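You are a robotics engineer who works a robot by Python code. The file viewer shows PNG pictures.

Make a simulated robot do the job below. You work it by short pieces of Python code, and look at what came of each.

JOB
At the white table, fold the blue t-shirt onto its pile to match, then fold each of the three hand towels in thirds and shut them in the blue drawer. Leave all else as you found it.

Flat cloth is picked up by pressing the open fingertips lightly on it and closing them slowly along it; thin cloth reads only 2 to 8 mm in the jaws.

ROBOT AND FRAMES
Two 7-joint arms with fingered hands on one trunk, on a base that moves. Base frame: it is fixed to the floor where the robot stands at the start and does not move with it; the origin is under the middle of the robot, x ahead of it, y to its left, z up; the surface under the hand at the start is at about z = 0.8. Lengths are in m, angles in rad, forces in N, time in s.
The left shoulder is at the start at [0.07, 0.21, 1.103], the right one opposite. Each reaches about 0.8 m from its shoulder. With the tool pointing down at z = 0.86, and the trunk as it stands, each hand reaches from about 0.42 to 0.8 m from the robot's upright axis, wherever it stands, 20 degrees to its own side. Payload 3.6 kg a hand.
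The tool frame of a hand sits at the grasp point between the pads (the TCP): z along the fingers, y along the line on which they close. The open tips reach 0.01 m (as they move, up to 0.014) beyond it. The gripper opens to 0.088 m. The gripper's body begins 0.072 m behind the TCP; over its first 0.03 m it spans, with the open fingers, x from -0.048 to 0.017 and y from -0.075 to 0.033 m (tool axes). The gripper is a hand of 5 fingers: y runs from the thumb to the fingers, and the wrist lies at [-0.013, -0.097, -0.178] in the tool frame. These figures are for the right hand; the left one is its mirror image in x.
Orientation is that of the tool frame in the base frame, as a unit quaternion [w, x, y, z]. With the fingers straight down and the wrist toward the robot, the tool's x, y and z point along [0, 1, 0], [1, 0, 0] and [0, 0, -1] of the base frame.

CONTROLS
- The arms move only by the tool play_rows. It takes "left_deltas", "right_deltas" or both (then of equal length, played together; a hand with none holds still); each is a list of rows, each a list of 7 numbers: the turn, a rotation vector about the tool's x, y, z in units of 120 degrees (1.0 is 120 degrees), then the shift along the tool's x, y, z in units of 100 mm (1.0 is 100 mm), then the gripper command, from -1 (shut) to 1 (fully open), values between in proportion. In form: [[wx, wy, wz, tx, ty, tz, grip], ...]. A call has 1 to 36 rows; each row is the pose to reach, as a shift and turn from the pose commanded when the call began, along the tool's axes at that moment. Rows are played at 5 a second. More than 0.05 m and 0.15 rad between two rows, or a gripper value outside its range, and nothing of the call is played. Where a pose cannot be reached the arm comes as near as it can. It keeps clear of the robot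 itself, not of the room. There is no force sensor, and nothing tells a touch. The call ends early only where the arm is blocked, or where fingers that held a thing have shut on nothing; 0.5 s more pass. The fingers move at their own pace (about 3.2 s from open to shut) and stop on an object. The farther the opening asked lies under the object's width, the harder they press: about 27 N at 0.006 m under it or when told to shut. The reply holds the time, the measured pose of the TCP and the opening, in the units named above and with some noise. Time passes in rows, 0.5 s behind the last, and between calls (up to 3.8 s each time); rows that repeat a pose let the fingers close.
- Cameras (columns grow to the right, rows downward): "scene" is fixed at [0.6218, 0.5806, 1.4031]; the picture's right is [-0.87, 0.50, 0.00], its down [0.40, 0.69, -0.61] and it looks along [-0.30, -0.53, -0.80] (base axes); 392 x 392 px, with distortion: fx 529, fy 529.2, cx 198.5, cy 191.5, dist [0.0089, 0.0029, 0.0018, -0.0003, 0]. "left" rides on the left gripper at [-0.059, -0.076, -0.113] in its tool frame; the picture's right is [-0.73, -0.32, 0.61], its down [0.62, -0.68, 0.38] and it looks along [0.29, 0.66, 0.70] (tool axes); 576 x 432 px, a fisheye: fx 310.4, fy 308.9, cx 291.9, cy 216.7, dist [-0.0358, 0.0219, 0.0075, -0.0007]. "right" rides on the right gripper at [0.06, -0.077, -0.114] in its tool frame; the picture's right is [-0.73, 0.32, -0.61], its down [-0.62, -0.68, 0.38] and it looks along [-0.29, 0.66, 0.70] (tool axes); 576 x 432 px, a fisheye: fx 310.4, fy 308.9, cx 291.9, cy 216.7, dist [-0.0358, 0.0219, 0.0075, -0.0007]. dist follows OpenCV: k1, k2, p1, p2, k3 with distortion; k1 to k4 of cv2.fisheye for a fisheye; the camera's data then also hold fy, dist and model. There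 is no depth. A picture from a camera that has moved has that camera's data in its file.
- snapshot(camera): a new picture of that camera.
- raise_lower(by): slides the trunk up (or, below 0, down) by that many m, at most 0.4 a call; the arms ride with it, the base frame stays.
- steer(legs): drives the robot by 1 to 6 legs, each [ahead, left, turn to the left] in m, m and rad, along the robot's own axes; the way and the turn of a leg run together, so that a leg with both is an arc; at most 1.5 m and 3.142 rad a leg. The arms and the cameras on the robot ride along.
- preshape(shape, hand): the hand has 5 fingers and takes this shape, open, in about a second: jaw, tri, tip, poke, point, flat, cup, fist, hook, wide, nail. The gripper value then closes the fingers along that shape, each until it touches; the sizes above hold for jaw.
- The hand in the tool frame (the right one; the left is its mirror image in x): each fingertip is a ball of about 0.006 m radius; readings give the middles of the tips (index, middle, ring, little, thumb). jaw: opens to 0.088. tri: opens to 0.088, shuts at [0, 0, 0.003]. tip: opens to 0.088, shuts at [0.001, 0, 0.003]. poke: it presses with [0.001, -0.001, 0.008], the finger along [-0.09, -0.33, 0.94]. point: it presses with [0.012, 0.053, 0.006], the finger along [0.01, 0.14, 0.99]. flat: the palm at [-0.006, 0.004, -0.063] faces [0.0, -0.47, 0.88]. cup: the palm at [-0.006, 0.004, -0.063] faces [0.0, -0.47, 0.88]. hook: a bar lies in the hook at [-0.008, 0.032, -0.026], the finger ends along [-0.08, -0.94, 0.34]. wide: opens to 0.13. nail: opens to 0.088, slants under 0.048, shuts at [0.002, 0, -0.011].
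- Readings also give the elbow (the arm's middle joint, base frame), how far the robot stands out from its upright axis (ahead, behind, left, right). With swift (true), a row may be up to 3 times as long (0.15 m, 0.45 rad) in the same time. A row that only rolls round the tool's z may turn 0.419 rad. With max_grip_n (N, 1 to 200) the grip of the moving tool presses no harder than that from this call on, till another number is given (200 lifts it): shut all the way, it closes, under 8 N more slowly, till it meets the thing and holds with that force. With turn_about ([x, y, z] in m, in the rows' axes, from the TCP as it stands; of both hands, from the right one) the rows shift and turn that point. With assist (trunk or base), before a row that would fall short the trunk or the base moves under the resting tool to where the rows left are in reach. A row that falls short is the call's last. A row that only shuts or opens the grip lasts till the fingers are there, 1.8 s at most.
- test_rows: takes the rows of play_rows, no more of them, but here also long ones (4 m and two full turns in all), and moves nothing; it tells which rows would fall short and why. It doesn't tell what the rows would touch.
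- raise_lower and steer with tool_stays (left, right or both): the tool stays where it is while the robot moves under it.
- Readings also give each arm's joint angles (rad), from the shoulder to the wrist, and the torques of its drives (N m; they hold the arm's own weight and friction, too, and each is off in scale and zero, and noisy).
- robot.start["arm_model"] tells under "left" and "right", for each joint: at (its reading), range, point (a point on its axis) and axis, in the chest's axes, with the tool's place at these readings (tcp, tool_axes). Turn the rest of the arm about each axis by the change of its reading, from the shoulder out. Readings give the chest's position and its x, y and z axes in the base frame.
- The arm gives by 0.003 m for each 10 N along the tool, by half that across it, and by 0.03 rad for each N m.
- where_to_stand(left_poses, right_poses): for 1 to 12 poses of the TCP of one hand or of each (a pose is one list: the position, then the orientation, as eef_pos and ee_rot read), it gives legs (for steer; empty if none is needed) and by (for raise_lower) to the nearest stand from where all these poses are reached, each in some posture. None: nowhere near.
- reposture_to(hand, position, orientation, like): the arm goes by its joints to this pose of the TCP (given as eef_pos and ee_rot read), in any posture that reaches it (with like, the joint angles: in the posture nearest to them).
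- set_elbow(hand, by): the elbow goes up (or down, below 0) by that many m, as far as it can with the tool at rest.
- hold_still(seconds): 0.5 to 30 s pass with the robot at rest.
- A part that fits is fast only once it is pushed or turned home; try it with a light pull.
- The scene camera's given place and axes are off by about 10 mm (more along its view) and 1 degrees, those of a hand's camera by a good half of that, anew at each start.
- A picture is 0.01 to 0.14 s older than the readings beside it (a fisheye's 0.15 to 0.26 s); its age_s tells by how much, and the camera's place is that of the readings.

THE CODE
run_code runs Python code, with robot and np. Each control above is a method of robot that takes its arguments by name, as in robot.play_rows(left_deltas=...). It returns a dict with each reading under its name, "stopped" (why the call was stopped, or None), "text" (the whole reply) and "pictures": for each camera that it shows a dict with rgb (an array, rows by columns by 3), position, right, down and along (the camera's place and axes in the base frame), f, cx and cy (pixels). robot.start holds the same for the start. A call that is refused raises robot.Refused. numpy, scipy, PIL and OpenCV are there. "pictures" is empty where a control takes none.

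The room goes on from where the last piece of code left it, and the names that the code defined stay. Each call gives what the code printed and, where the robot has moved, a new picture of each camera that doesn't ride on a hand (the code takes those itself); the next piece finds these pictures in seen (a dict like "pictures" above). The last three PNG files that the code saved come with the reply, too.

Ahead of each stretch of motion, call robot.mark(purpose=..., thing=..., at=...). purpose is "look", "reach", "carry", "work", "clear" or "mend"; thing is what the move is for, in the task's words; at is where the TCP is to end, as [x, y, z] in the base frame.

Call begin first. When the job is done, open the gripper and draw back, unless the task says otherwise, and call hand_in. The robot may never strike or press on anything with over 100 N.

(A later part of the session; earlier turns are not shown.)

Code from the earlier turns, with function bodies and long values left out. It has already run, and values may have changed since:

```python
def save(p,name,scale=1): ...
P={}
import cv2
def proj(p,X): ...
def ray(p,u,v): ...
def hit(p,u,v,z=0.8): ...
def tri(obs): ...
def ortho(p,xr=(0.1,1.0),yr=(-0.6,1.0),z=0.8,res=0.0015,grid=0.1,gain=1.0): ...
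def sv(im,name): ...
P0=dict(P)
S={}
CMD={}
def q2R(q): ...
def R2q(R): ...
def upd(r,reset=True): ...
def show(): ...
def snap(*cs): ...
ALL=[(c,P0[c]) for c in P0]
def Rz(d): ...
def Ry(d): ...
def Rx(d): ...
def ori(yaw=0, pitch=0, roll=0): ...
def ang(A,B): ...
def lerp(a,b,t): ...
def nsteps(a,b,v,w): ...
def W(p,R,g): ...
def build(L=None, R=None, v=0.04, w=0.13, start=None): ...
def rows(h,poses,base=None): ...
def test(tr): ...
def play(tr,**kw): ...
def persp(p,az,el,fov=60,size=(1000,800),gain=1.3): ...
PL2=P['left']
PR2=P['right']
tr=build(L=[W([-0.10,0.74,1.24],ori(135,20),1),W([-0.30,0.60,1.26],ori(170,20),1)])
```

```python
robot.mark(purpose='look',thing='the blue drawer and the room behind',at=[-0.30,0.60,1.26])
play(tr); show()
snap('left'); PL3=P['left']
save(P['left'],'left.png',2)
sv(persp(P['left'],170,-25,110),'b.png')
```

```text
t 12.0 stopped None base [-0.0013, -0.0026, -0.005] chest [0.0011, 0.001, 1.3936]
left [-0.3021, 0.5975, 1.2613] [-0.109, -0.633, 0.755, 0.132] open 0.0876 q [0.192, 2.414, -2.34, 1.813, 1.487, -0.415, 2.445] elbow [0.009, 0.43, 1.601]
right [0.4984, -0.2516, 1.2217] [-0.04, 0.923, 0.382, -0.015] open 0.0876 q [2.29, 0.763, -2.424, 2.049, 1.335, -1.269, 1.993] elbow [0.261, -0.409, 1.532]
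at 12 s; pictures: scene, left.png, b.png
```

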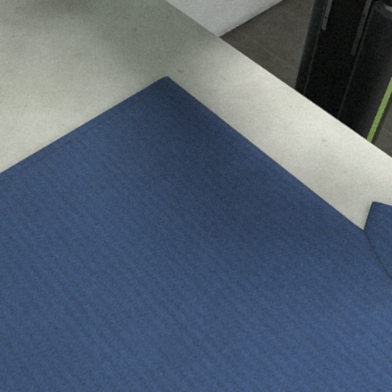

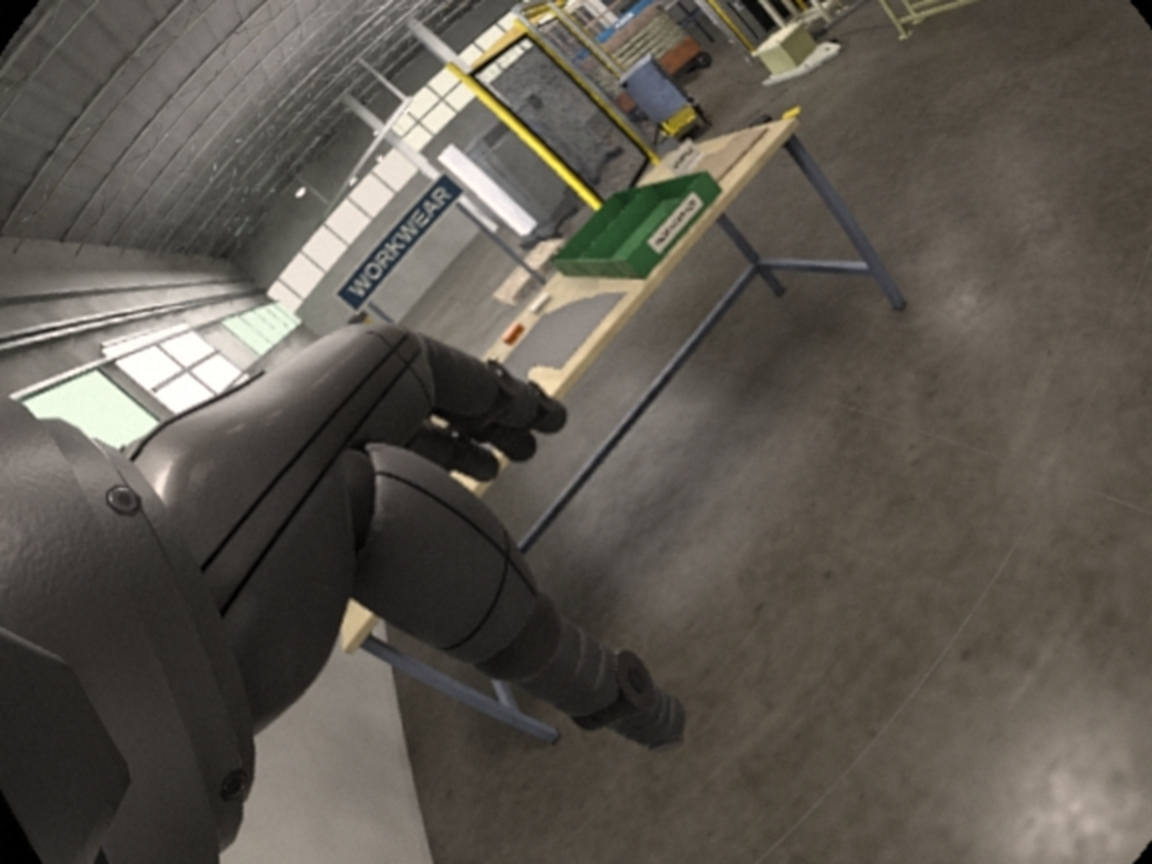

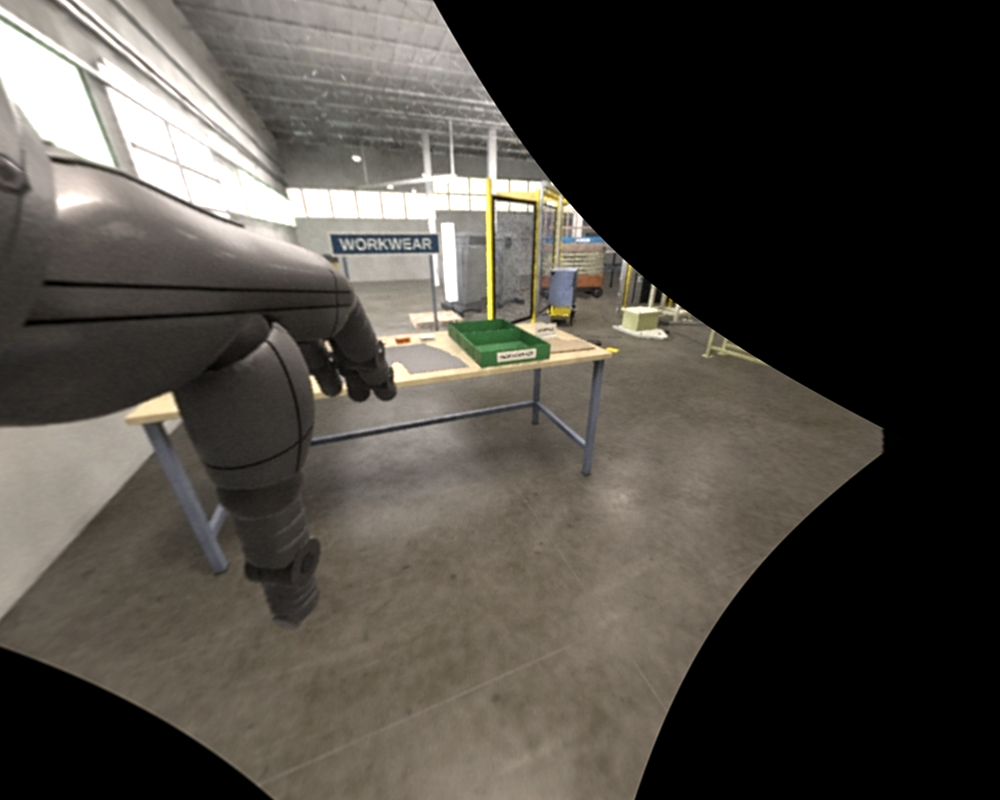

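```python
from scipy.optimize import least_squares
AM=robot.start['arm_model']
def rodr(a,t):
    K=np.array([[0,-a[2],a[1]],[a[2],0,-a[0]],[-a[1],a[0],0]]); return np.eye(3)+np.sin(t)*K+(1-np.cos(t))*K@K
MM={h:dict(at=np.array(AM[h]['at']),rng=np.array(AM[h]['range']),pt=np.array(AM[h]['point']),ax=np.array([np.array(a)/np.linalg.norm(a) for a in AM[h]['axis']]),tcp=np.array(AM[h]['tcp']),T=np.array(AM[h]['tool_axes']).T) for h in AM}
def fk(h,q,full=False):
    m=MM[h];R=np.eye(3);t=np.zeros(3);pts=[];axs=[]
    for i in range(7):
        pts.append(R@m['pt'][i]+t);axs.append(R@m['ax'][i])
        Ri=rodr(m['ax'][i],q[i]-m['at'][i]);ti=m['pt'][i]-Ri@m['pt'][i]
        t=R@ti+t;R=R@Ri
    if full: return R@m['tcp']+t,R@m['T'],np.array(pts),np.array(axs)
    return R@m['tcp']+t,R@m['T']
def ik(h,p,R,q0,it=60,marg=0.03,cen=0.0):
    m=MM[h];q=np.array(q0,float);lo,hi=m['rng'][:,0]+marg,m['rng'][:,1]-marg
    for k in range(it):
        pp,RR,pts,axs=fk(h,q,True)
        e=np.r_[p-pp,0.3*cv2.Rodrigues(R@RR.T)[0].ravel()]
        if np.linalg.norm(e)<2e-4 and (k>8 or not cen): break
        J=np.vstack([np.cross(axs,pp-pts).T,0.3*axs.T])
        free=np.ones(7,bool)
        for _ in range(3):
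            Jf=J*free; Ji=Jf.T@np.linalg.inv(Jf@Jf.T+1e-4*np.eye(6)); dq=Ji@e
            if cen and k<8:
                x=(q-(lo+hi)/2)/((hi-lo)/2); dq+=(np.eye(7)-Ji@Jf)@(-cen*x**5*free)
            blk=((q<=lo+1e-9)&(dq<0))|((q>=hi-1e-9)&(dq>0))
            if not (blk&free).any(): break
            free&=~blk
        n=np.abs(dq).max()
        if n>0.3: dq*=0.3/n
        q=np.clip(q+dq,lo,hi)
    return q,np.linalg.norm(e)
for h in('left','right'):
    p,R=fk(h,S[h+'_joint angles']); print(p+S['chest position'],S[h+'_eef_pos'],ang(R,q2R(S[h+'_ee_rot'])))
# reach map
for zc in(1.0,1.1,1.2,1.3):
  for pitch in(-30,0,30):
    s=''
    for x in np.arange(0.15,1.0,0.05):
        best=9
        for q0 in(MM['right']['at'],[0.5,0.5,-0.8,1.5,1,-0.3,0.7],[1.2,1.2,-1.5,1.8,1.2,-0.8,1.2]):
            q,e=ik('right',np.array([x,-0.28,0.805-zc]),ori(0,pitch),q0); best=min(best,e)
            if best<1e-3:break
        s+=('%.2f '%x if best<1e-3 else '  .  ')
    print(zc,'%4d'%pitch,s)
```

```text
[-0.30360036  0.59651334  1.26194648] [-0.3021, 0.5975, 1.2613] 0.003390777425238884
[ 0.49680949 -0.25315052  1.22302415] [0.4984, -0.2516, 1.2217] 0.003991843878828425
1.0  -30   .    .    .  0.30 0.35 0.40 0.45 0.50 0.55 0.60 0.65   .    .    .    .    .    .  
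1.0    0   .    .    .    .    .  0.40 0.45 0.50 0.55 0.60 0.65 0.70 0.75   .    .    .    .  
1.0   30   .    .    .    .    .    .    .  0.50 0.55 0.60 0.65 0.70 0.75 0.80   .    .    .  
1.1  -30   .    .    .  0.30 0.35 0.40 0.45 0.50 0.55 0.60 0.65   .    .    .    .    .    .  
1.1    0   .    .    .    .    .  0.40 0.45 0.50 0.55 0.60 0.65 0.70   .    .    .    .    .  
1.1   30   .    .    .    .    .  0.40 0.45 0.50 0.55 0.60 0.65 0.70 0.75 0.80   .    .    .  
1.2  -30   .  0.20 0.25 0.30 0.35 0.40 0.45 0.50 0.55 0.60   .    .    .    .    .    .    .  
1.2    0   .    .    .  0.30 0.35 0.40 0.45 0.50 0.55 0.60 0.65 0.70   .    .    .    .    .  
1.2   30 0.15 0.20 0.25 0.30 0.35 0.40 0.45 0.50 0.55 0.60 0.65 0.70 0.75   .    .    .    .  
1.3  -30 0.15 0.20 0.25 0.30 0.35 0.40 0.45 0.50 0.55   .    .    .    .    .    .    .    .  
1.3    0 0.15 0.20 0.25 0.30 0.35 0.40 0.45 0.50 0.55 0.60 0.65   .    .    .    .    .    .  
1.3   30 0.15 0.20 0.25 0.30 0.35 0.40 0.45 0.50 0.55 0.60 0.65   .    .    .    .    .    .
at 12 s; pictures: none, as the robot has not moved
```

```python
for p,yaw,pit in [([-0.25,0.62,1.0],60,0),([-0.22,0.6,1.0],45,10),([-0.2,0.55,0.95],40,15),([-0.15,0.55,0.95],40,15),([-0.25,0.5,0.95],50,15)]:
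    tr=build(L=[W(p,ori(yaw,pit),1)]); print(p,yaw,pit,len(tr['left'])); test(tr)
```

```text
[-0.25, 0.62, 1.0] 60 0 15
every row is in reach
left fingertips at the last pose, as now bent (base frame): [[-0.223, 0.658, 1.0], [-0.234, 0.666, 0.999], [-0.246, 0.673, 1.002], [-0.259, 0.678, 1.018], [-0.276, 0.575, 1.001]]
[-0.22, 0.6, 1.0] 45 10 17
left hand would fall short: row 10, 11, 12, 13, 14, 15, 16, 17 (row 10: joint 1, 6 at its end (1 is at the shoulder); short by 0.006 m and 0.052 rad; another posture of the arm reaches the last pose; with assist the robot looks for a place from which the rows are in reach)
left fingertips at the last pose, as now bent (base frame): [[-0.183, 0.629, 1.008], [-0.193, 0.64, 1.008], [-0.203, 0.649, 1.01], [-0.215, 0.655, 1.026], [-0.256, 0.563, 0.992]]
[-0.2, 0.55, 0.95] 40 15 18
left hand would fall short: row 9, 10, 11, 12, 13, 14, 15, 16, 17, 18 (row 9: joint 6 at its end (1 is at the shoulder); short by 0.008 m and 0.052 rad; another posture of the arm reaches the last pose; with assist the robot looks for a place from which the rows are in reach)
left fingertips at the last pose, as now bent (base frame): [[-0.161, 0.575, 0.962], [-0.17, 0.587, 0.962], [-0.179, 0.597, 0.965], [-0.192, 0.603, 0.98], [-0.238, 0.517, 0.938]]
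[-0.15, 0.55, 0.95] 40 15 18
left hand would fall short: row 10, 11, 12, 13, 14, 15, 16, 17, 18 (row 10: joint 3, 6 at its end (1 is at the shoulder); short by 0.019 m and 0.14 rad; another posture of the arm reaches the last pose; with assist the robot looks for a place from which the rows are in reach)
left fingertips at the last pose, as now bent (base frame): [[-0.111, 0.575, 0.963], [-0.119, 0.587, 0.962], [-0.129, 0.597, 0.965], [-0.142, 0.603, 0.98], [-0.188, 0.517, 0.938]]
[-0.25, 0.5, 0.95] 50 15 17
left hand would fall short: row 9, 10, 11, 12, 13, 14, 15, 16, 17 (row 9: joint 6 at its end (1 is at the shoulder); short by 0.018 m and 0.122 rad; another posture of the arm reaches the last pose; with assist the robot looks for a place from which the rows are in reach)
left fingertips at the last pose, as now bent (base frame): [[-0.217, 0.532, 0.962], [-0.227, 0.542, 0.962], [-0.238, 0.55, 0.965], [-0.252, 0.554, 0.979], [-0.282, 0.461, 0.937]]
at 12 s; pictures: scene
```

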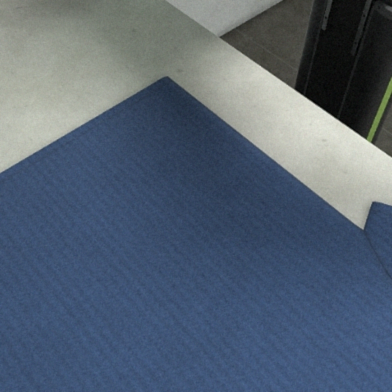

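```python
tr=build(L=[W([-0.25,0.62,1.0],ori(60,0),1)],R=[W([0.45,-0.20,1.02],ori(-45,0),1)])
r=test(tr)
if 'every row is in reach' in r['text']:
    robot.mark(purpose='look',thing='the blue drawer under the white table',at=[-0.25,0.62,1.0])
    play(tr); show()
    snap('left','right'); PL4=P['left'];PR4=P['right']
    save(P['left'],'left.png',2);save(P['right'],'right.png',2)
    sv(persp(P['left'],45,-35,110,gain=1.6),'b.png')
```

```text
every row is in reach
left fingertips at the last pose, as now bent (base frame): [[-0.223, 0.658, 1.0], [-0.234, 0.666, 0.999], [-0.246, 0.673, 1.002], [-0.259, 0.678, 1.018], [-0.276, 0.575, 1.001]]
right fingertips at the last pose, as now bent (base frame): [[0.487, -0.232, 1.019], [0.478, -0.242, 1.018], [0.468, -0.252, 1.021], [0.458, -0.26, 1.037], [0.414, -0.165, 1.02]]
t 16.4 stopped None base [-0.0013, -0.0026, -0.005] chest [0.0009, 0.0016, 1.393]
left [-0.2524, 0.6185, 1.0008] [-0.001, 0.258, 0.966, 0.0] open 0.0876 q [-0.997, 1.15, -1.676, 1.042, 2.155, 1.407, 0.976] elbow [-0.059, 0.478, 1.313]
right [0.4491, -0.2005, 1.0216] [-0.001, 0.924, 0.383, 0.002] open 0.0876 q [1.744, 0.48, -2.499, 2.037, 0.834, -1.283, 2.642] elbow [0.35, -0.337, 1.418]
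at 16 s; pictures: scene, left.png, right.png, b.png
```

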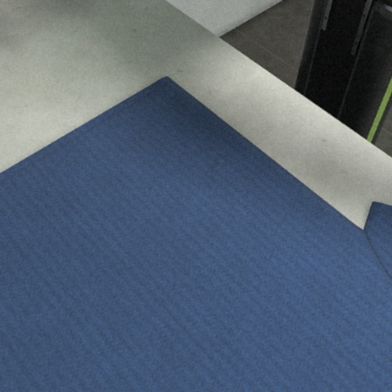

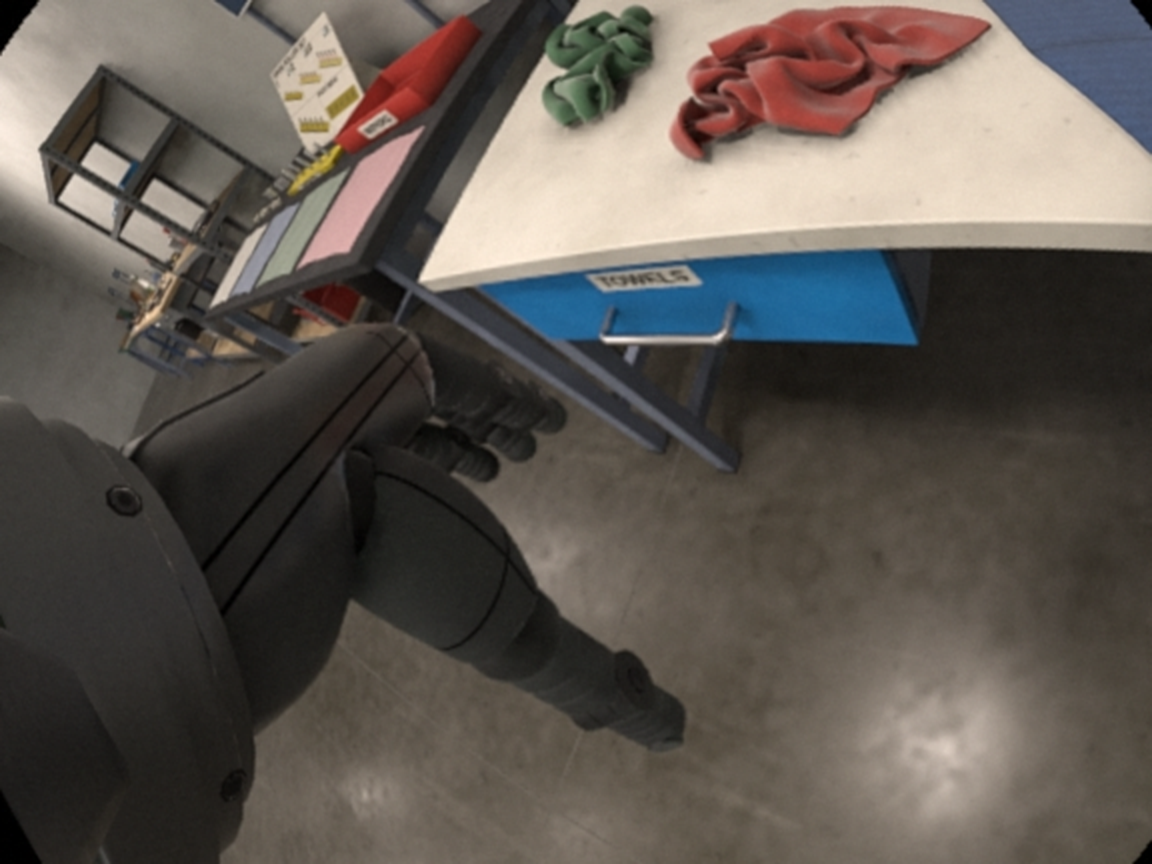

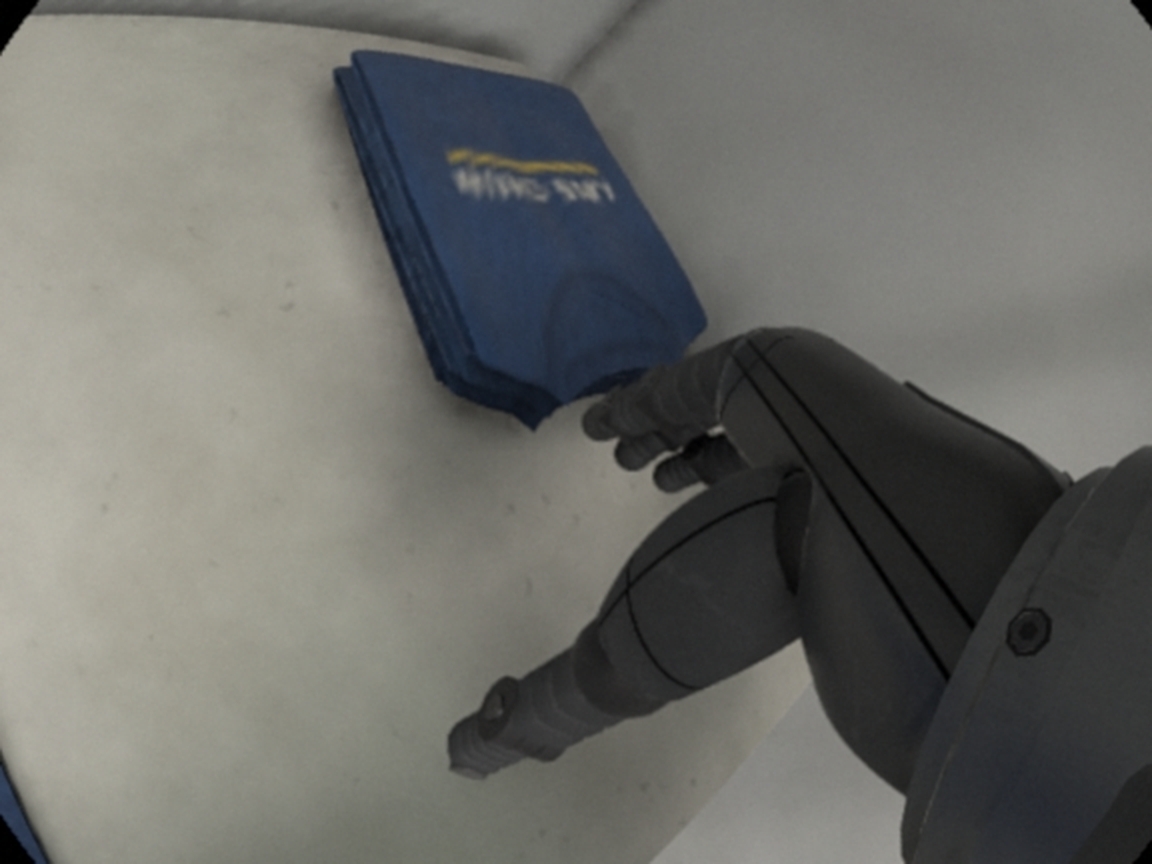

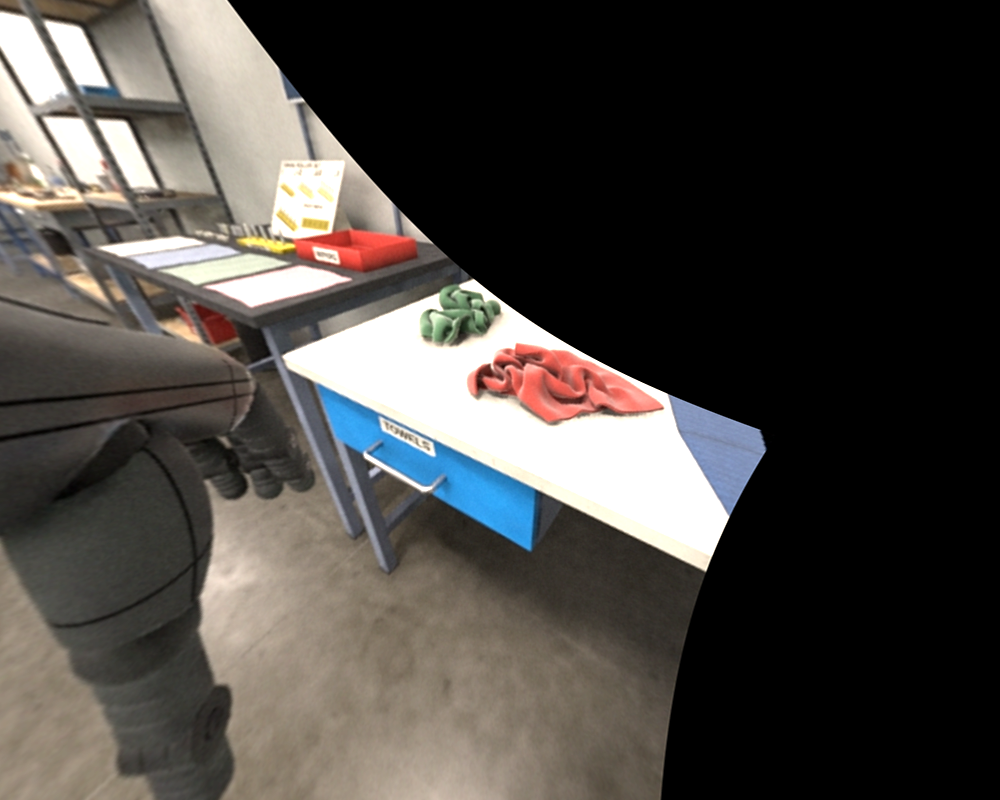

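```python
print([(i,c,p['position'].round(2)) for i,(c,p) in enumerate(ALL)])
PL1=ALL[3][1];PR1=ALL[4][1]
def o2(p,U,V): return (p,(U+.5)/2-.5,(V+.5)/2-.5)
def T2(*o):
    X,r=tri([o2(*x) for x in o]); print(X.round(4),np.round(r,4)); return X
print('far hem');T2((P0['right'],590,287),(PL1,884,178),(PR1,430,424))
print('far armpit');T2((P0['left'],493,300),(P0['right'],168,10),(PL1,668,430),(PR1,129,236))
print('far sleeve in');T2((P0['left'],486,263),(P0['right'],219,2),(PL1,656,397),(PR1,163,215))
print('near armpit');T2((P0['left'],992,851),(PL1,1001,769),(P0['scene'],727,460))
print('table corner');T2((PL2,648,538),(PL4,418,280))
print('pile far left top');T2((PR2,265,197),(PR4,353,52))
print('pile near right top');T2((PR2,582,426),(PR4,707,322))
print('pile far right top');T2((PR2,483,187),(PR4,570,88))
print('pile print');T2((PR2,341,301),(PR4,449,157))
print('pile neck');T2((PR2,465,398),(PR4,590,272))
print('pile bottom tip');T2((PR2,413,530),(PR4,535,430))
```

```text
[(0, 'left', array([0.28, 0.35, 1.05])), (1, 'right', array([0.39, 0.14, 1.08])), (2, 'scene', array([0.62, 0.58, 1.4 ])), (3, 'left', array([0.28, 0.35, 1.34])), (4, 'right', array([0.39, 0.14, 1.37])), (5, 'left', array([0.22, 0.65, 1.3 ])), (6, 'right', array([ 0.49, -0.16,  1.34])), (7, 'left', array([-0.18,  0.64,  1.34])), (8, 'left', array([-0.24,  0.52,  1.11])), (9, 'right', array([ 0.44, -0.1 ,  1.14]))]
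far hem
[0.7942 0.07   0.7905] [0.0031 0.0039 0.0033]
far armpit
[0.7144 0.4794 0.7937] [0.0032 0.0017 0.0016 0.0024]
far sleeve in
[0.7624 0.4708 0.7962] [0.0025 0.0015 0.0022 0.0054]
near armpit
[0.2351 0.3693 0.8238] [0.0068 0.0093 0.0154]
table corner
[-0.1061  1.2673  0.7905] [0.0033 0.0033]
pile far left top
[ 0.9106 -0.256   0.8437] [0.0009 0.0009]
pile near right top
[ 0.6449 -0.5651  0.8554] [0.0013 0.0013]
pile far right top
[ 0.9552 -0.5155  0.851 ] [0.0015 0.0015]
pile print
[ 0.7857 -0.3287  0.8472] [0.0011 0.0011]
pile neck
[ 0.6829 -0.4384  0.8495] [0.0012 0.0012]
pile bottom tip
[ 0.5708 -0.3824  0.7949] [0.0006 0.0006]
at 16 s; pictures: none, as the robot has not moved
```

```python
for c,p in ALL: p['name']=c
CAL={c:np.zeros(6) for c in('left','right','scene')}
def corr(p,x=None):
    if 'raw' in p: p=p['raw']
    x=CAL[p['name']] if x is None else x
    B=np.c_[p['right'],p['down'],p['along']]; u_,_,vt=np.linalg.svd(B);B=u_@vt
    B2=B@cv2.Rodrigues(np.array(x[3:],float))[0]
    q=dict(p);q['raw']=p;q['position']=p['position']+B@x[:3];q['right'],q['down'],q['along']=B2.T
    return q
SC=P0['scene']
obs={ 'A':(1,[(P0['right'],590,287),(PL1,884,178),(PR1,430,424)]),
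'B':(1,[(P0['left'],493,300),(P0['right'],168,10),(PL1,668,430),(PR1,129,236)]),
'C':(1,[(P0['left'],486,263),(PL1,656,397),(PR1,163,215)]),
'D':(1,[(PL1,554,442),(PR1,127,129)]),
'E':(1,[(P0['left'],992,851),(PL1,1001,769),(SC,727,460)]),
'F':(1,[(PL1,1049,789),(SC,746,404)]),
'H':(1,[(PL2,648,538),(PL4,418,280)]),
'I':(1,[(PL2,1021,171),(PL1,284,751)]),
'J':(1,[(P0['left'],414,853),(PL1,649,822)]),
'p1':(0,[(PR2,265,197),(PR4,353,52)]),'p2':(0,[(PR2,582,426),(PR4,707,322)]),'p4':(0,[(PR2,341,301),(PR4,449,157)]),'p5':(1,[(PR2,413,530),(PR4,535,430)]),
'p6':(0,[(PR2,252,213),(PR4,334,70),(PL1,970,2)]),
's1':(0,[(PR2,256,347),(PR4,335,204)]),
}
def tipw(h,i): return np.array(robot.start[h+'_eef_pos'])+q2R(robot.start[h+'_ee_rot'])@np.array(robot.start[h+'_fingertips'][i])
for h in('left','right'):
    for i in range(5):
        u,v,_=proj(P0[h],tipw(h,i)); print(h,i,round(2*u+.5),round(2*v+.5), end=' | ')
        u,v,_=proj(SC,tipw(h,i)); print('scene',round(2*u+.5),round(2*v+.5))
def crop(p,u0,v0,u1,v1,s=6,gain=1.5,pts=()):
    im=np.clip(cv2.resize(p['rgb'][v0:v1,u0:u1],None,fx=s,fy=s,interpolation=cv2.INTER_CUBIC)*gain,0,255).astype(np.uint8)
    for X in pts:
        u,v,_=proj(p,X); d=np.linalg.norm(X-p['position'])
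        cv2.circle(im,(int((u-u0+.5)*s),int((v-v0+.5)*s)),int(0.006/d*p['f']*s),(255,0,0),1)
    return im
sv(np.hstack([crop(P0['left'],200,170,360,390,4,2,[tipw('left',i) for i in range(5)]),crop(P0['right'],210,180,370,400,4,2,[tipw('right',i) for i in range(5)])]),'a.png')
sv(crop(SC,0,0,392,320,3,1.5,[tipw(h,i) for i in range(5) for h in('left','right')]),'b.png')
```

```text
left 0 548 407 | scene 595 526
left 1 518 437 | scene 610 551
left 2 477 459 | scene 626 572
left 3 411 476 | scene 657 574
left 4 670 742 | scene 756 452
right 0 619 409 | scene 139 188
right 1 654 439 | scene 129 175
right 2 690 463 | scene 121 158
right 3 755 477 | scene 111 125
right 4 497 743 | scene 285 129
at 16 s; pictures: a.png, b.png
```

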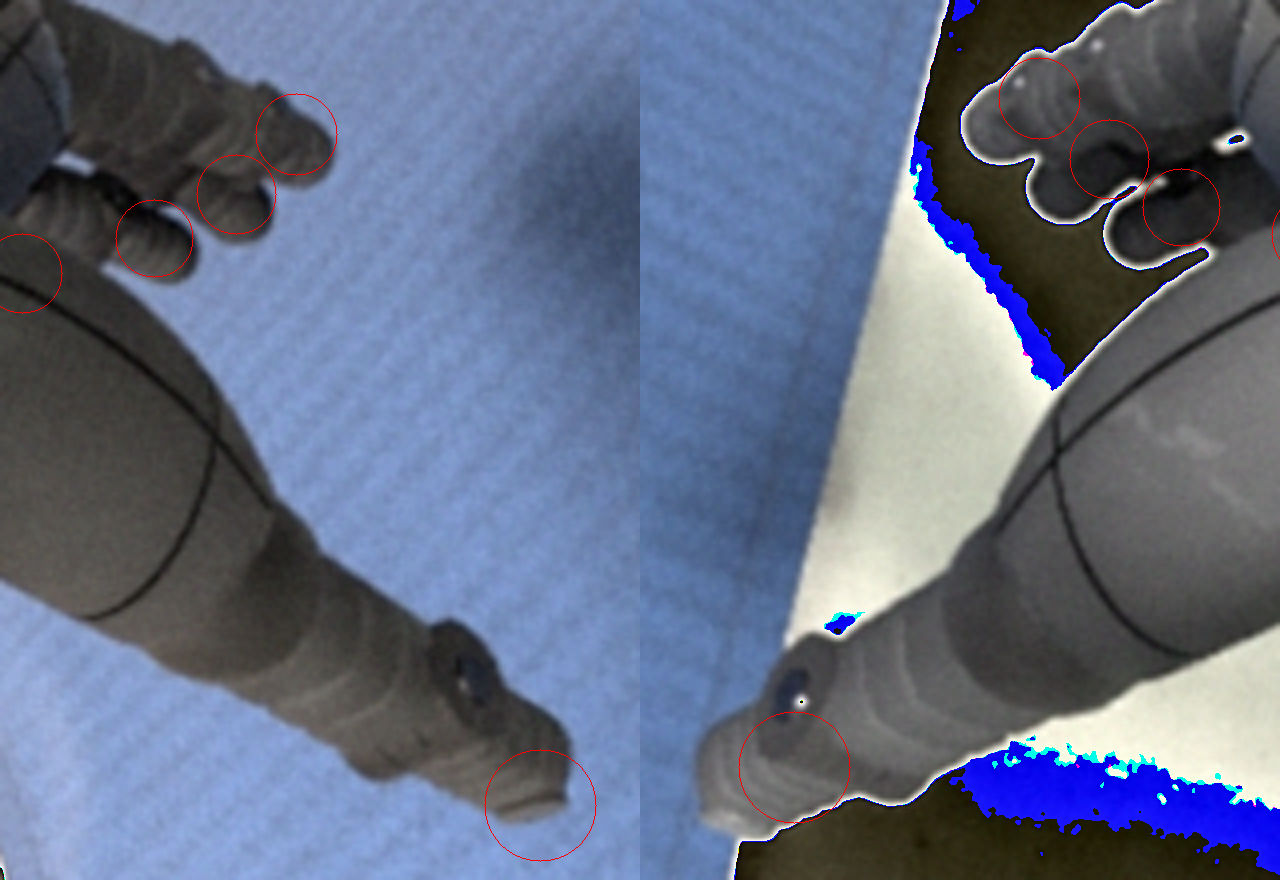

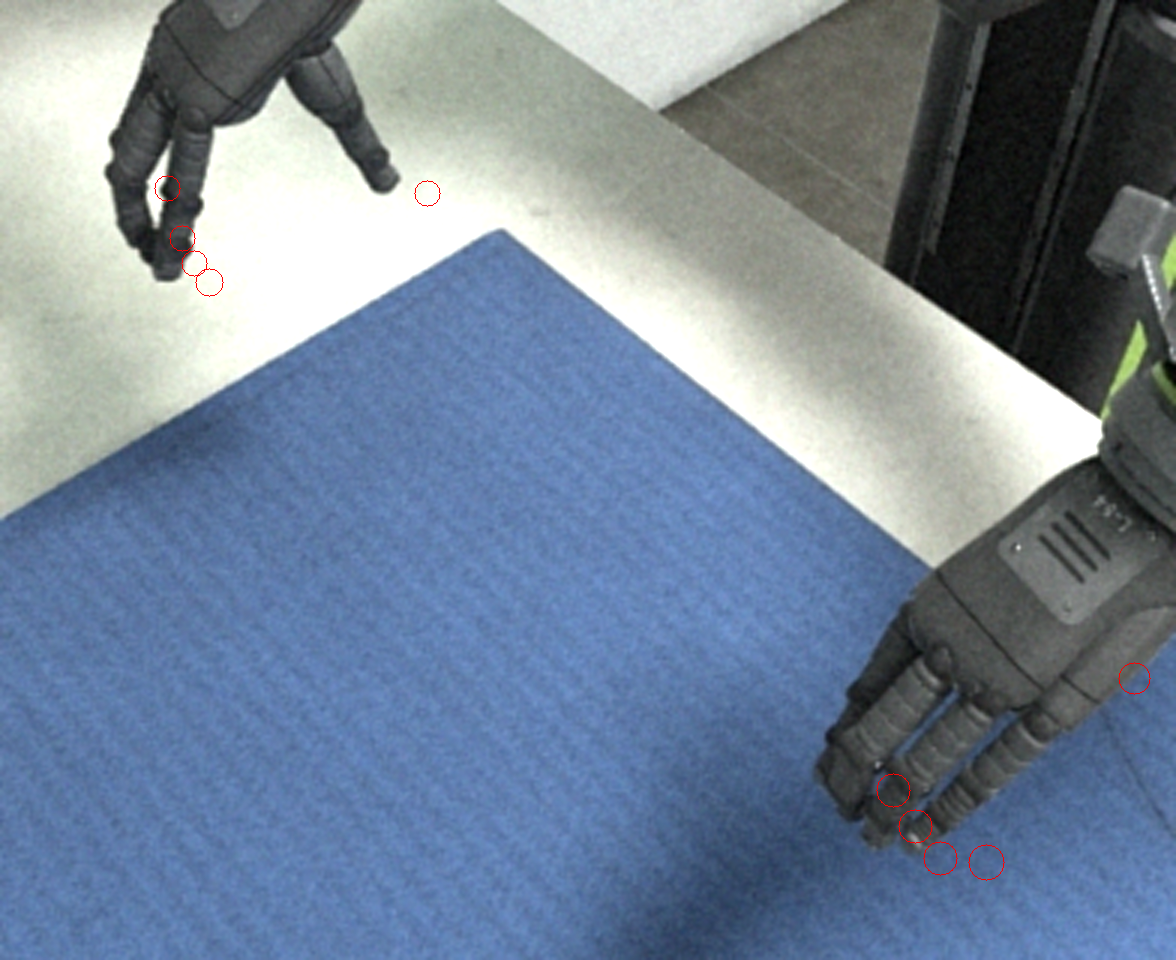

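```python
known=[(P0['left'],547,413,tipw('left',0),3),(P0['left'],517,442,tipw('left',1),3),(P0['left'],479,461,tipw('left',2),3),(P0['left'],664,728,tipw('left',4),8),
(P0['right'],601,420,tipw('right',0),3),(P0['right'],634,451,tipw('right',1),3),(P0['right'],672,473,tipw('right',2),3),(P0['right'],472,750,tipw('right',4),8),
(SC,111,179,tipw('right',0),3),(SC,256,119,tipw('right',4),3),(SC,608,559,tipw('left',3),4),(SC,587,556,tipw('left',2),4)]
names=list(obs)
X0=np.array([tri([o2(*x) for x in obs[n][1]])[0] for n in names])
def unpack(x): return {'left':x[0:6],'right':x[6:12],'scene':x[12:18]},x[18],x[19:].reshape(-1,3)
def resid(x):
    cal,h,X=unpack(x);r=[]
    for n,Xi in zip(names,X):
        if obs[n][0]: r.append((Xi[2]-h-(0 if n in 'HI' else 0.002))/0.001)
        for p,U,V in obs[n][1]:
            u,v,_=proj(corr(p,cal[p['name']]),Xi); r+=[(2*u+.5-U)/2,(2*v+.5-V)/2]
    for p,U,V,Xi,s in known:
        u,v,_=proj(corr(p,cal[p['name']]),Xi); r+=[(2*u+.5-U)/s,(2*v+.5-V)/s]
    for c in cal:
        k=1 if c=='scene' else 0.55
        r+=list(cal[c][:3]/(0.01*k))+list(cal[c][3:]/(0.017*k))
    return np.array(r)
sol=least_squares(resid,np.r_[np.zeros(18),0.8,X0.ravel()],loss='soft_l1')
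cal,h,X=unpack(sol.x);print({c:cal[c].round(4) for c in cal},h,np.abs(sol.fun).max(),np.sqrt((sol.fun**2).mean()))
cov=np.linalg.inv(sol.jac.T@sol.jac);print('sd h',np.sqrt(cov[18,18]))
CAL.update(cal)
for n,Xi in zip(names,X): print(n,Xi.round(4))
XH=dict(zip(names,X))
for p,U,V in[(PR2,457,146),(PR2,697,703),(PL2,648,538),(PL2,1021,171),(SC,334,153),(SC,332,2),(SC,730,275)]: print(hit(corr(p),(U-.5)/2,(V-.5)/2,h).round(4))
```

```text
{'left': array([ 0.0025, -0.0023, -0.0111, -0.004 , -0.0074, -0.0001]), 'right': array([ 0.0047, -0.0027, -0.0019,  0.0022,  0.0036, -0.0105]), 'scene': array([ 0.0127, -0.0098, -0.0139, -0.0281,  0.0094,  0.0072])} 0.796650258889128 4.669832599208377 0.677975339880173
sd h 0.0022937726659294213
A [0.7929 0.0684 0.7986]
B [0.713  0.4775 0.7984]
C [0.7635 0.47   0.7988]
D [0.818  0.6191 0.7986]
E [0.2192 0.3742 0.7986]
F [0.1787 0.3462 0.7989]
H [-0.1079  1.2622  0.7967]
I [0.6729 1.422  0.7966]
J [0.3332 0.6903 0.7986]
p1 [ 0.9102 -0.2576  0.8473]
p2 [ 0.6478 -0.5697  0.8614]
p4 [ 0.7863 -0.3314  0.8516]
p5 [ 0.5719 -0.3885  0.7987]
p6 [ 0.899  -0.2464  0.833 ]
s1 [ 0.7647 -0.2539  0.7989]
[ 1.0821 -0.5328  0.7967]
[ 0.3002 -0.6934  0.7967]
[-0.1088  1.2631  0.7967]
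[0.6722 1.4225 0.7967]
[ 0.305  -0.0356  0.7967]
[ 0.2036 -0.2265  0.7967]
[0.1036 0.2439 0.7967]
at 16 s; pictures: none, as the robot has not moved
```

```python
TH=11.8; RT=Rz(TH); H=0.797
def toB(p): return RT@np.array(p,float)
def toT(p): return RT.T@np.array(p,float)
def cam(p):
    q=corr(p)
    for k in('position','right','down','along'): q[k]=RT.T@q[k]
    return q
def W(p,R,g): return [toB(p),RT@R,float(g)]     # waypoints are given in table coordinates from here on
def cur(h): return toT(CMD[h][0]),RT.T@CMD[h][1],CMD[h][2]
def mark(purpose,thing,at): robot.mark(purpose=purpose,thing=thing,at=[round(float(x),3) for x in toB(at)])
def snap(*cs):
    for c in cs:
        r=robot.snapshot(camera=c); p=r['pictures'][c]; p['name']=c; P[c]=cam(p); ALL.append((c,p))
    return [P[c] for c in cs]
def baseT():
    x,y,t=S['robot x, y, heading']; p=toT([x,y,0]); return p[0],p[1],np.degrees(t)-TH
def show():
    print('t',S['time'],'stopped',S['stopped'],'baseT',np.round(baseT(),3),'chest z',S['chest position'][2])
    for h in('left','right'):
        print(h,toT(S[h+'_eef_pos']).round(4),'cmd',cur(h)[0].round(4),'angerr %.3f'%ang(CMD[h][1],q2R(S[h+'_ee_rot'])),'open',S[h+'_opening'],'q',S[h+'_joint angles'],'elbow',toT(S[h+'_elbow']).round(2))
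def ortho(p,xr=(0.1,1.0),yr=(-0.6,1.0),z=H,res=0.0015,grid=0.1,gain=1.3,pts=()):
    xs=np.arange(xr[1],xr[0],-res); ys=np.arange(yr[1],yr[0],-res)
    Y,X=np.meshgrid(ys,xs); Wp=np.stack([X,Y,np.full_like(X,z)],-1)
    u,v,ok=proj(p,Wp)
    im=cv2.remap(p['rgb'],u.astype(np.float32),v.astype(np.float32),cv2.INTER_CUBIC); im[~ok]=0
    im=np.clip(im*float(gain),0,255).astype(np.uint8)
    if grid:
        ov=im.copy()
        GX=np.arange(np.ceil(xr[0]/grid-1e-6)*grid,xr[1],grid);GY=np.arange(np.ceil(yr[0]/grid-1e-6)*grid,yr[1],grid)
        for gx in GX: r=int(round((xr[1]-gx)/res)); cv2.line(ov,(0,r),(im.shape[1],r),(255,255,0),1)
        for gy in GY: c=int(round((yr[1]-gy)/res)); cv2.line(ov,(c,0),(c,im.shape[0]),(255,255,0),1)
        im=cv2.addWeighted(ov,0.3,im,0.7,0)
        for gx in GX: r=int(round((xr[1]-gx)/res)); cv2.putText(im,'%.2f'%gx,(2,r-2),0,0.4,(255,0,255),1)
        for gy in GY: c=int(round((yr[1]-gy)/res)); cv2.putText(im,'%.2f'%gy,(c+2,12),0,0.4,(255,0,255),1)
    for q in pts: cv2.circle(im,(int(round((yr[1]-q[1])/res)),int(round((xr[1]-q[0])/res))),4,(0,255,255),1)
    return im
def crop(p,u0,v0,u1,v1,s=4,gain=1.5):
    return np.clip(cv2.resize(p['rgb'][v0:v1,u0:u1],None,fx=s,fy=s,interpolation=cv2.INTER_CUBIC)*float(gain),0,255).astype(np.uint8)
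def h2(p,U,V,z=H): return hit(p,(U-.5)/2,(V-.5)/2,z)
for n in XH: print(n,toT(XH[n]).round(3))
print('near hem',h2(cam(SC),334,153,H+.002).round(3))
print('neck',h2(cam(P0['left']),353,680).round(3),h2(cam(PL1),649,822).round(3),'far shoulder',h2(cam(PL1),559,595).round(3))
sv(ortho(cam(PL1),xr=(0.1,1.0),yr=(-0.3,1.2),res=0.00125),'a.png')
sv(ortho(cam(PR2),xr=(0.4,1.0),yr=(-0.85,-0.3),res=0.0007,z=0.851,gain=2,grid=0.05),'b.png')
sv(ortho(cam(PL4),xr=(0.1,0.8),yr=(0.3,1.3),res=0.001,gain=1),'c.png')
```

```text
A [ 0.79  -0.095  0.799]
B [0.796 0.322 0.798]
C [0.843 0.304 0.799]
D [0.927 0.439 0.799]
E [0.291 0.321 0.799]
F [0.246 0.302 0.799]
H [0.152 1.258 0.797]
I [0.949 1.254 0.797]
J [0.467 0.608 0.799]
p1 [ 0.838 -0.438  0.847]
p2 [ 0.518 -0.69   0.861]
p4 [ 0.702 -0.485  0.852]
p5 [ 0.48  -0.497  0.799]
p6 [ 0.83  -0.425  0.833]
s1 [ 0.697 -0.405  0.799]
near hem [ 0.293 -0.095  0.799]
neck [0.621 0.608 0.797] [0.466 0.61  0.797] far shoulder [0.75  0.552 0.797]
at 16 s; pictures: a.png, b.png, c.png
```

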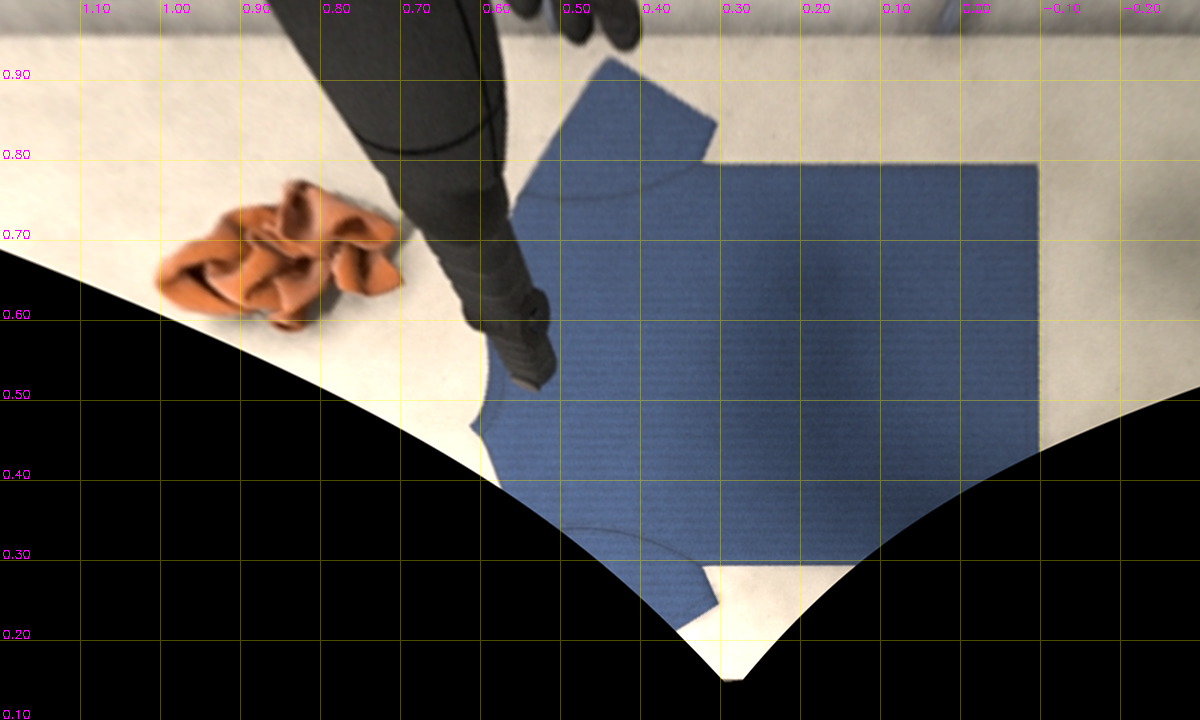

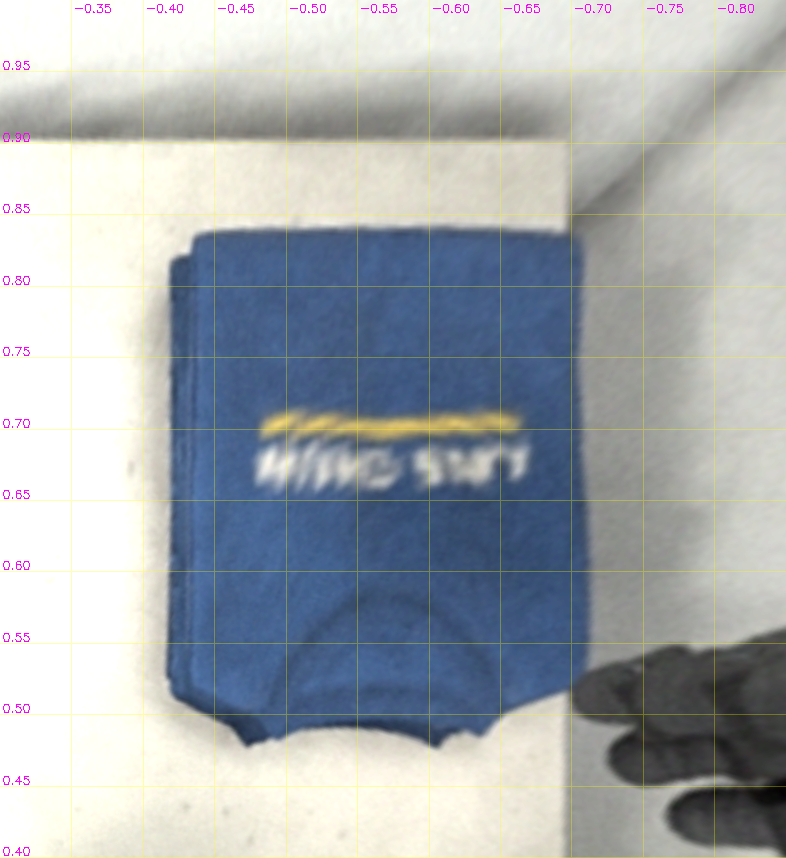

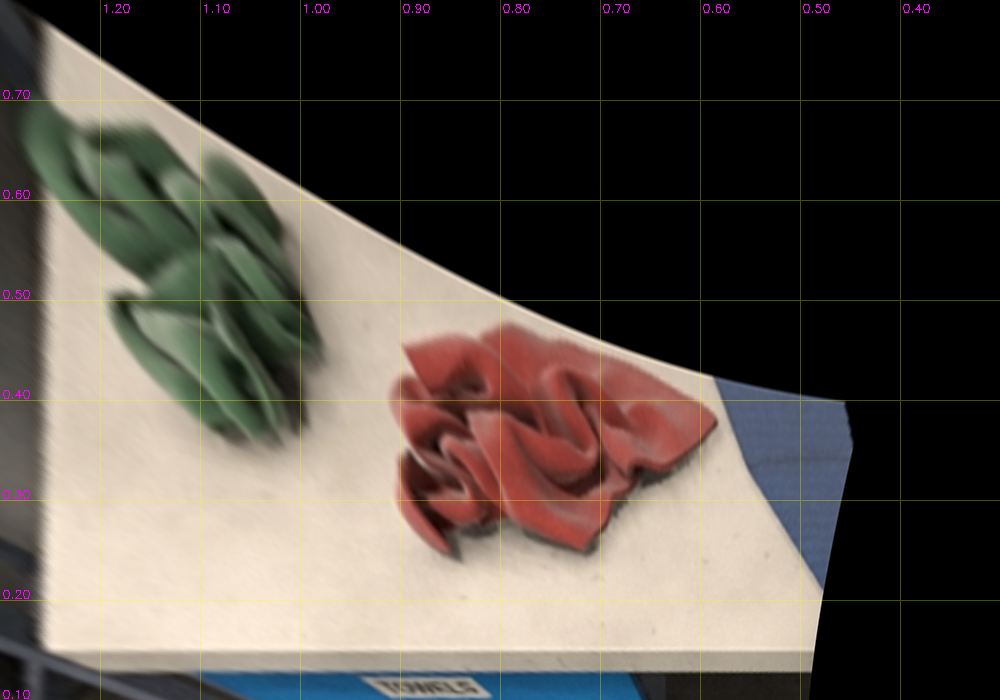

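```python
rng=np.random.default_rng(0)
SEEDS=[MM['right']['at'],MM['left']['at'],[0.5,0.5,-0.8,1.5,1,-0.3,0.7],[1.2,1.2,-1.5,1.8,1.2,-0.8,1.2],[0.8,0.9,-1.0,1.5,0.5,0.3,-0.5],[0.5,1.2,-0.8,1.6,0,0,0]]
def reach(h,p,R,base,zc):
    Rb=Rz(base[2]); pc=Rb.T@(np.array(p)-[base[0],base[1],zc]); Rc=Rb.T@R
    for q0 in SEEDS:
        q,e=ik(h,pc,Rc,q0,it=50)
        if e<1e-3: return q
    return None
for yaw,roll in((90,0),(90,-25),(90,25),(45,0),(45,-30)):
  for zc in(1.0,1.1,1.2,1.3):
    s=''
    for x in np.arange(0.15,0.9,0.025):
        s+=('%.0f '%(x*100) if reach('right',[x,-0.24,0.805],ori(yaw,0,roll),(0,0,0),zc) is not None else ' . ')
    print(yaw,'%4d'%roll,zc,s)
print(ori(90,0,-25)[:,2])
```

```text
90    0 1.0  .  .  .  .  . 27 30 32 35 37 40 42 45 48 50 52 55 57 60 62  .  .  .  .  .  .  .  .  .  . 
90    0 1.1  .  .  .  . 25 27 30 32 35 37 40 42 45 48 50 52 55 57 60 62  .  .  .  .  .  .  .  .  .  . 
90    0 1.2 15 18 20 22 25 27 30 32 35 37 40 42 45 48 50 52 55 57 60  .  .  .  .  .  .  .  .  .  .  . 
90    0 1.3 15 18 20 22 25 27 30 32 35 37 40 42 45 48 50 52 55  .  .  .  .  .  .  .  .  .  .  .  .  . 
90  -25 1.0  .  .  .  .  .  .  .  . 35 37 40 42 45 48 50 52 55 57 60 62 65 68 70  .  .  .  .  .  .  . 
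90  -25 1.1  .  .  .  .  .  .  . 32 35 37 40 42 45 48 50 52 55 57 60 62 65 68 70  .  .  .  .  .  .  . 
90  -25 1.2 15 18 20 22 25 27 30 32 35 37 40 42 45 48 50 52 55 57 60 62 65  .  .  .  .  .  .  .  .  . 
90  -25 1.3 15 18 20 22 25 27 30 32 35 37 40 42 45 48 50 52 55 57 60  .  .  .  .  .  .  .  .  .  .  . 
90   25 1.0  .  . 20 22 25 27 30 32 35 37 40 42 45 48  .  .  .  .  .  .  .  .  .  .  .  .  .  .  .  . 
90   25 1.1 15 18 20 22 25 27 30 32 35 37 40 42 45 48 50  .  .  .  .  .  .  .  .  .  .  .  .  .  .  . 
90   25 1.2 15 18 20 22 25 27 30 32 35 37 40 42 45 48 50  .  .  .  .  .  .  .  .  .  .  .  .  .  .  . 
90   25 1.3 15 18 20 22 25 27 30 32 35 37 40 42 45  .  .  .  .  .  .  .  .  .  .  .  .  .  .  .  .  . 
45    0 1.0  .  .  .  .  .  .  .  .  . 37 40 42 45 48 50 52 55 57 60 62 65 68 70  .  .  .  .  .  .  . 
45    0 1.1  .  .  .  .  .  .  . 32 35 37 40 42 45 48 50 52 55 57 60 62 65 68 70  .  .  .  .  .  .  . 
45    0 1.2  .  . 20 22 25 27 30 32 35 37 40 42 45 48 50 52 55 57 60 62 65 68  .  .  .  .  .  .  .  . 
45    0 1.3 15 18 20 22 25 27 30 32 35 37 40 42 45 48 50 52 55 57 60 62  .  .  .  .  .  .  .  .  .  . 
45  -30 1.0  .  .  .  .  .  .  .  .  .  .  .  . 45 48 50 52 55 57 60 62 65 68 70 72 75 77  .  .  .  . 
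45  -30 1.1  .  .  .  .  .  .  .  .  .  . 40 42 45 48 50 52 55 57 60 62 65 68 70 72 75 77  .  .  .  . 
45  -30 1.2  .  .  .  .  . 27 30 32 35 37 40 42 45 48 50 52 55 57 60 62 65 68 70 72  .  .  .  .  .  . 
45  -30 1.3 15 18 20 22 25 27 30 32 35 37 40 42 45 48 50 52 55 57 60 62 65 68  .  .  .  .  .  .  .  . 
[ 4.22618262e-01 -9.38401050e-17 -9.06307787e-01]
at 16 s; pictures: none, as the robot has not moved
```

```python
def G(o): return o/0.088*2-1
def Wr(p,R,g,base=None):
    b=base or baseT(); Rb=Rz(b[2]); return W(Rb@np.array(p,float)+[b[0],b[1],0],Rb@R,g)
def leg(u,v,hd,b=None):
    b=b or baseT(); d=Rz(-b[2])@[u-b[0],v-b[1],0]; t=np.radians(hd-b[2])
    if abs(t)<1e-6: return [float(d[0]),float(d[1]),0.0]
    A=np.array([[np.sin(t),-(1-np.cos(t))],[1-np.cos(t),np.sin(t)]])/t
    x=np.linalg.solve(A,d[:2]); return [float(x[0]),float(x[1]),float(t)]
tr=build(L=[Wr([0.10,0.62,1.06],ori(10),G(0.07)),Wr([0.38,0.25,1.10],ori(-90),G(0.05))],R=[Wr([0.48,-0.22,1.06],ori(20),G(0.07)),Wr([0.495,-0.245,1.10],ori(90),G(0.05))],v=0.048,w=0.145)
print(len(tr['left']));r=test(tr); print(leg(-0.19,0.18,0))
```

```text
21
left hand would fall short: row 2, 3, 4, 5, 6 (row 2: joint 1, 6 at its end (1 is at the shoulder); short by 0.022 m and 0.052 rad; another posture of the arm reaches the last pose; with assist the robot looks for a place from which the rows are in reach)
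left fingertips at the last pose, as now bent (base frame): [[0.374, 0.195, 1.099], [0.388, 0.194, 1.099], [0.402, 0.194, 1.102], [0.415, 0.196, 1.118], [0.379, 0.294, 1.101]]
right fingertips at the last pose, as now bent (base frame): [[0.487, -0.202, 1.1], [0.501, -0.201, 1.099], [0.515, -0.201, 1.102], [0.528, -0.203, 1.118], [0.491, -0.301, 1.1]]
[-0.20672317601189363, 0.16175292313499057, 0.2109488517353309]
at 16 s; pictures: scene
```

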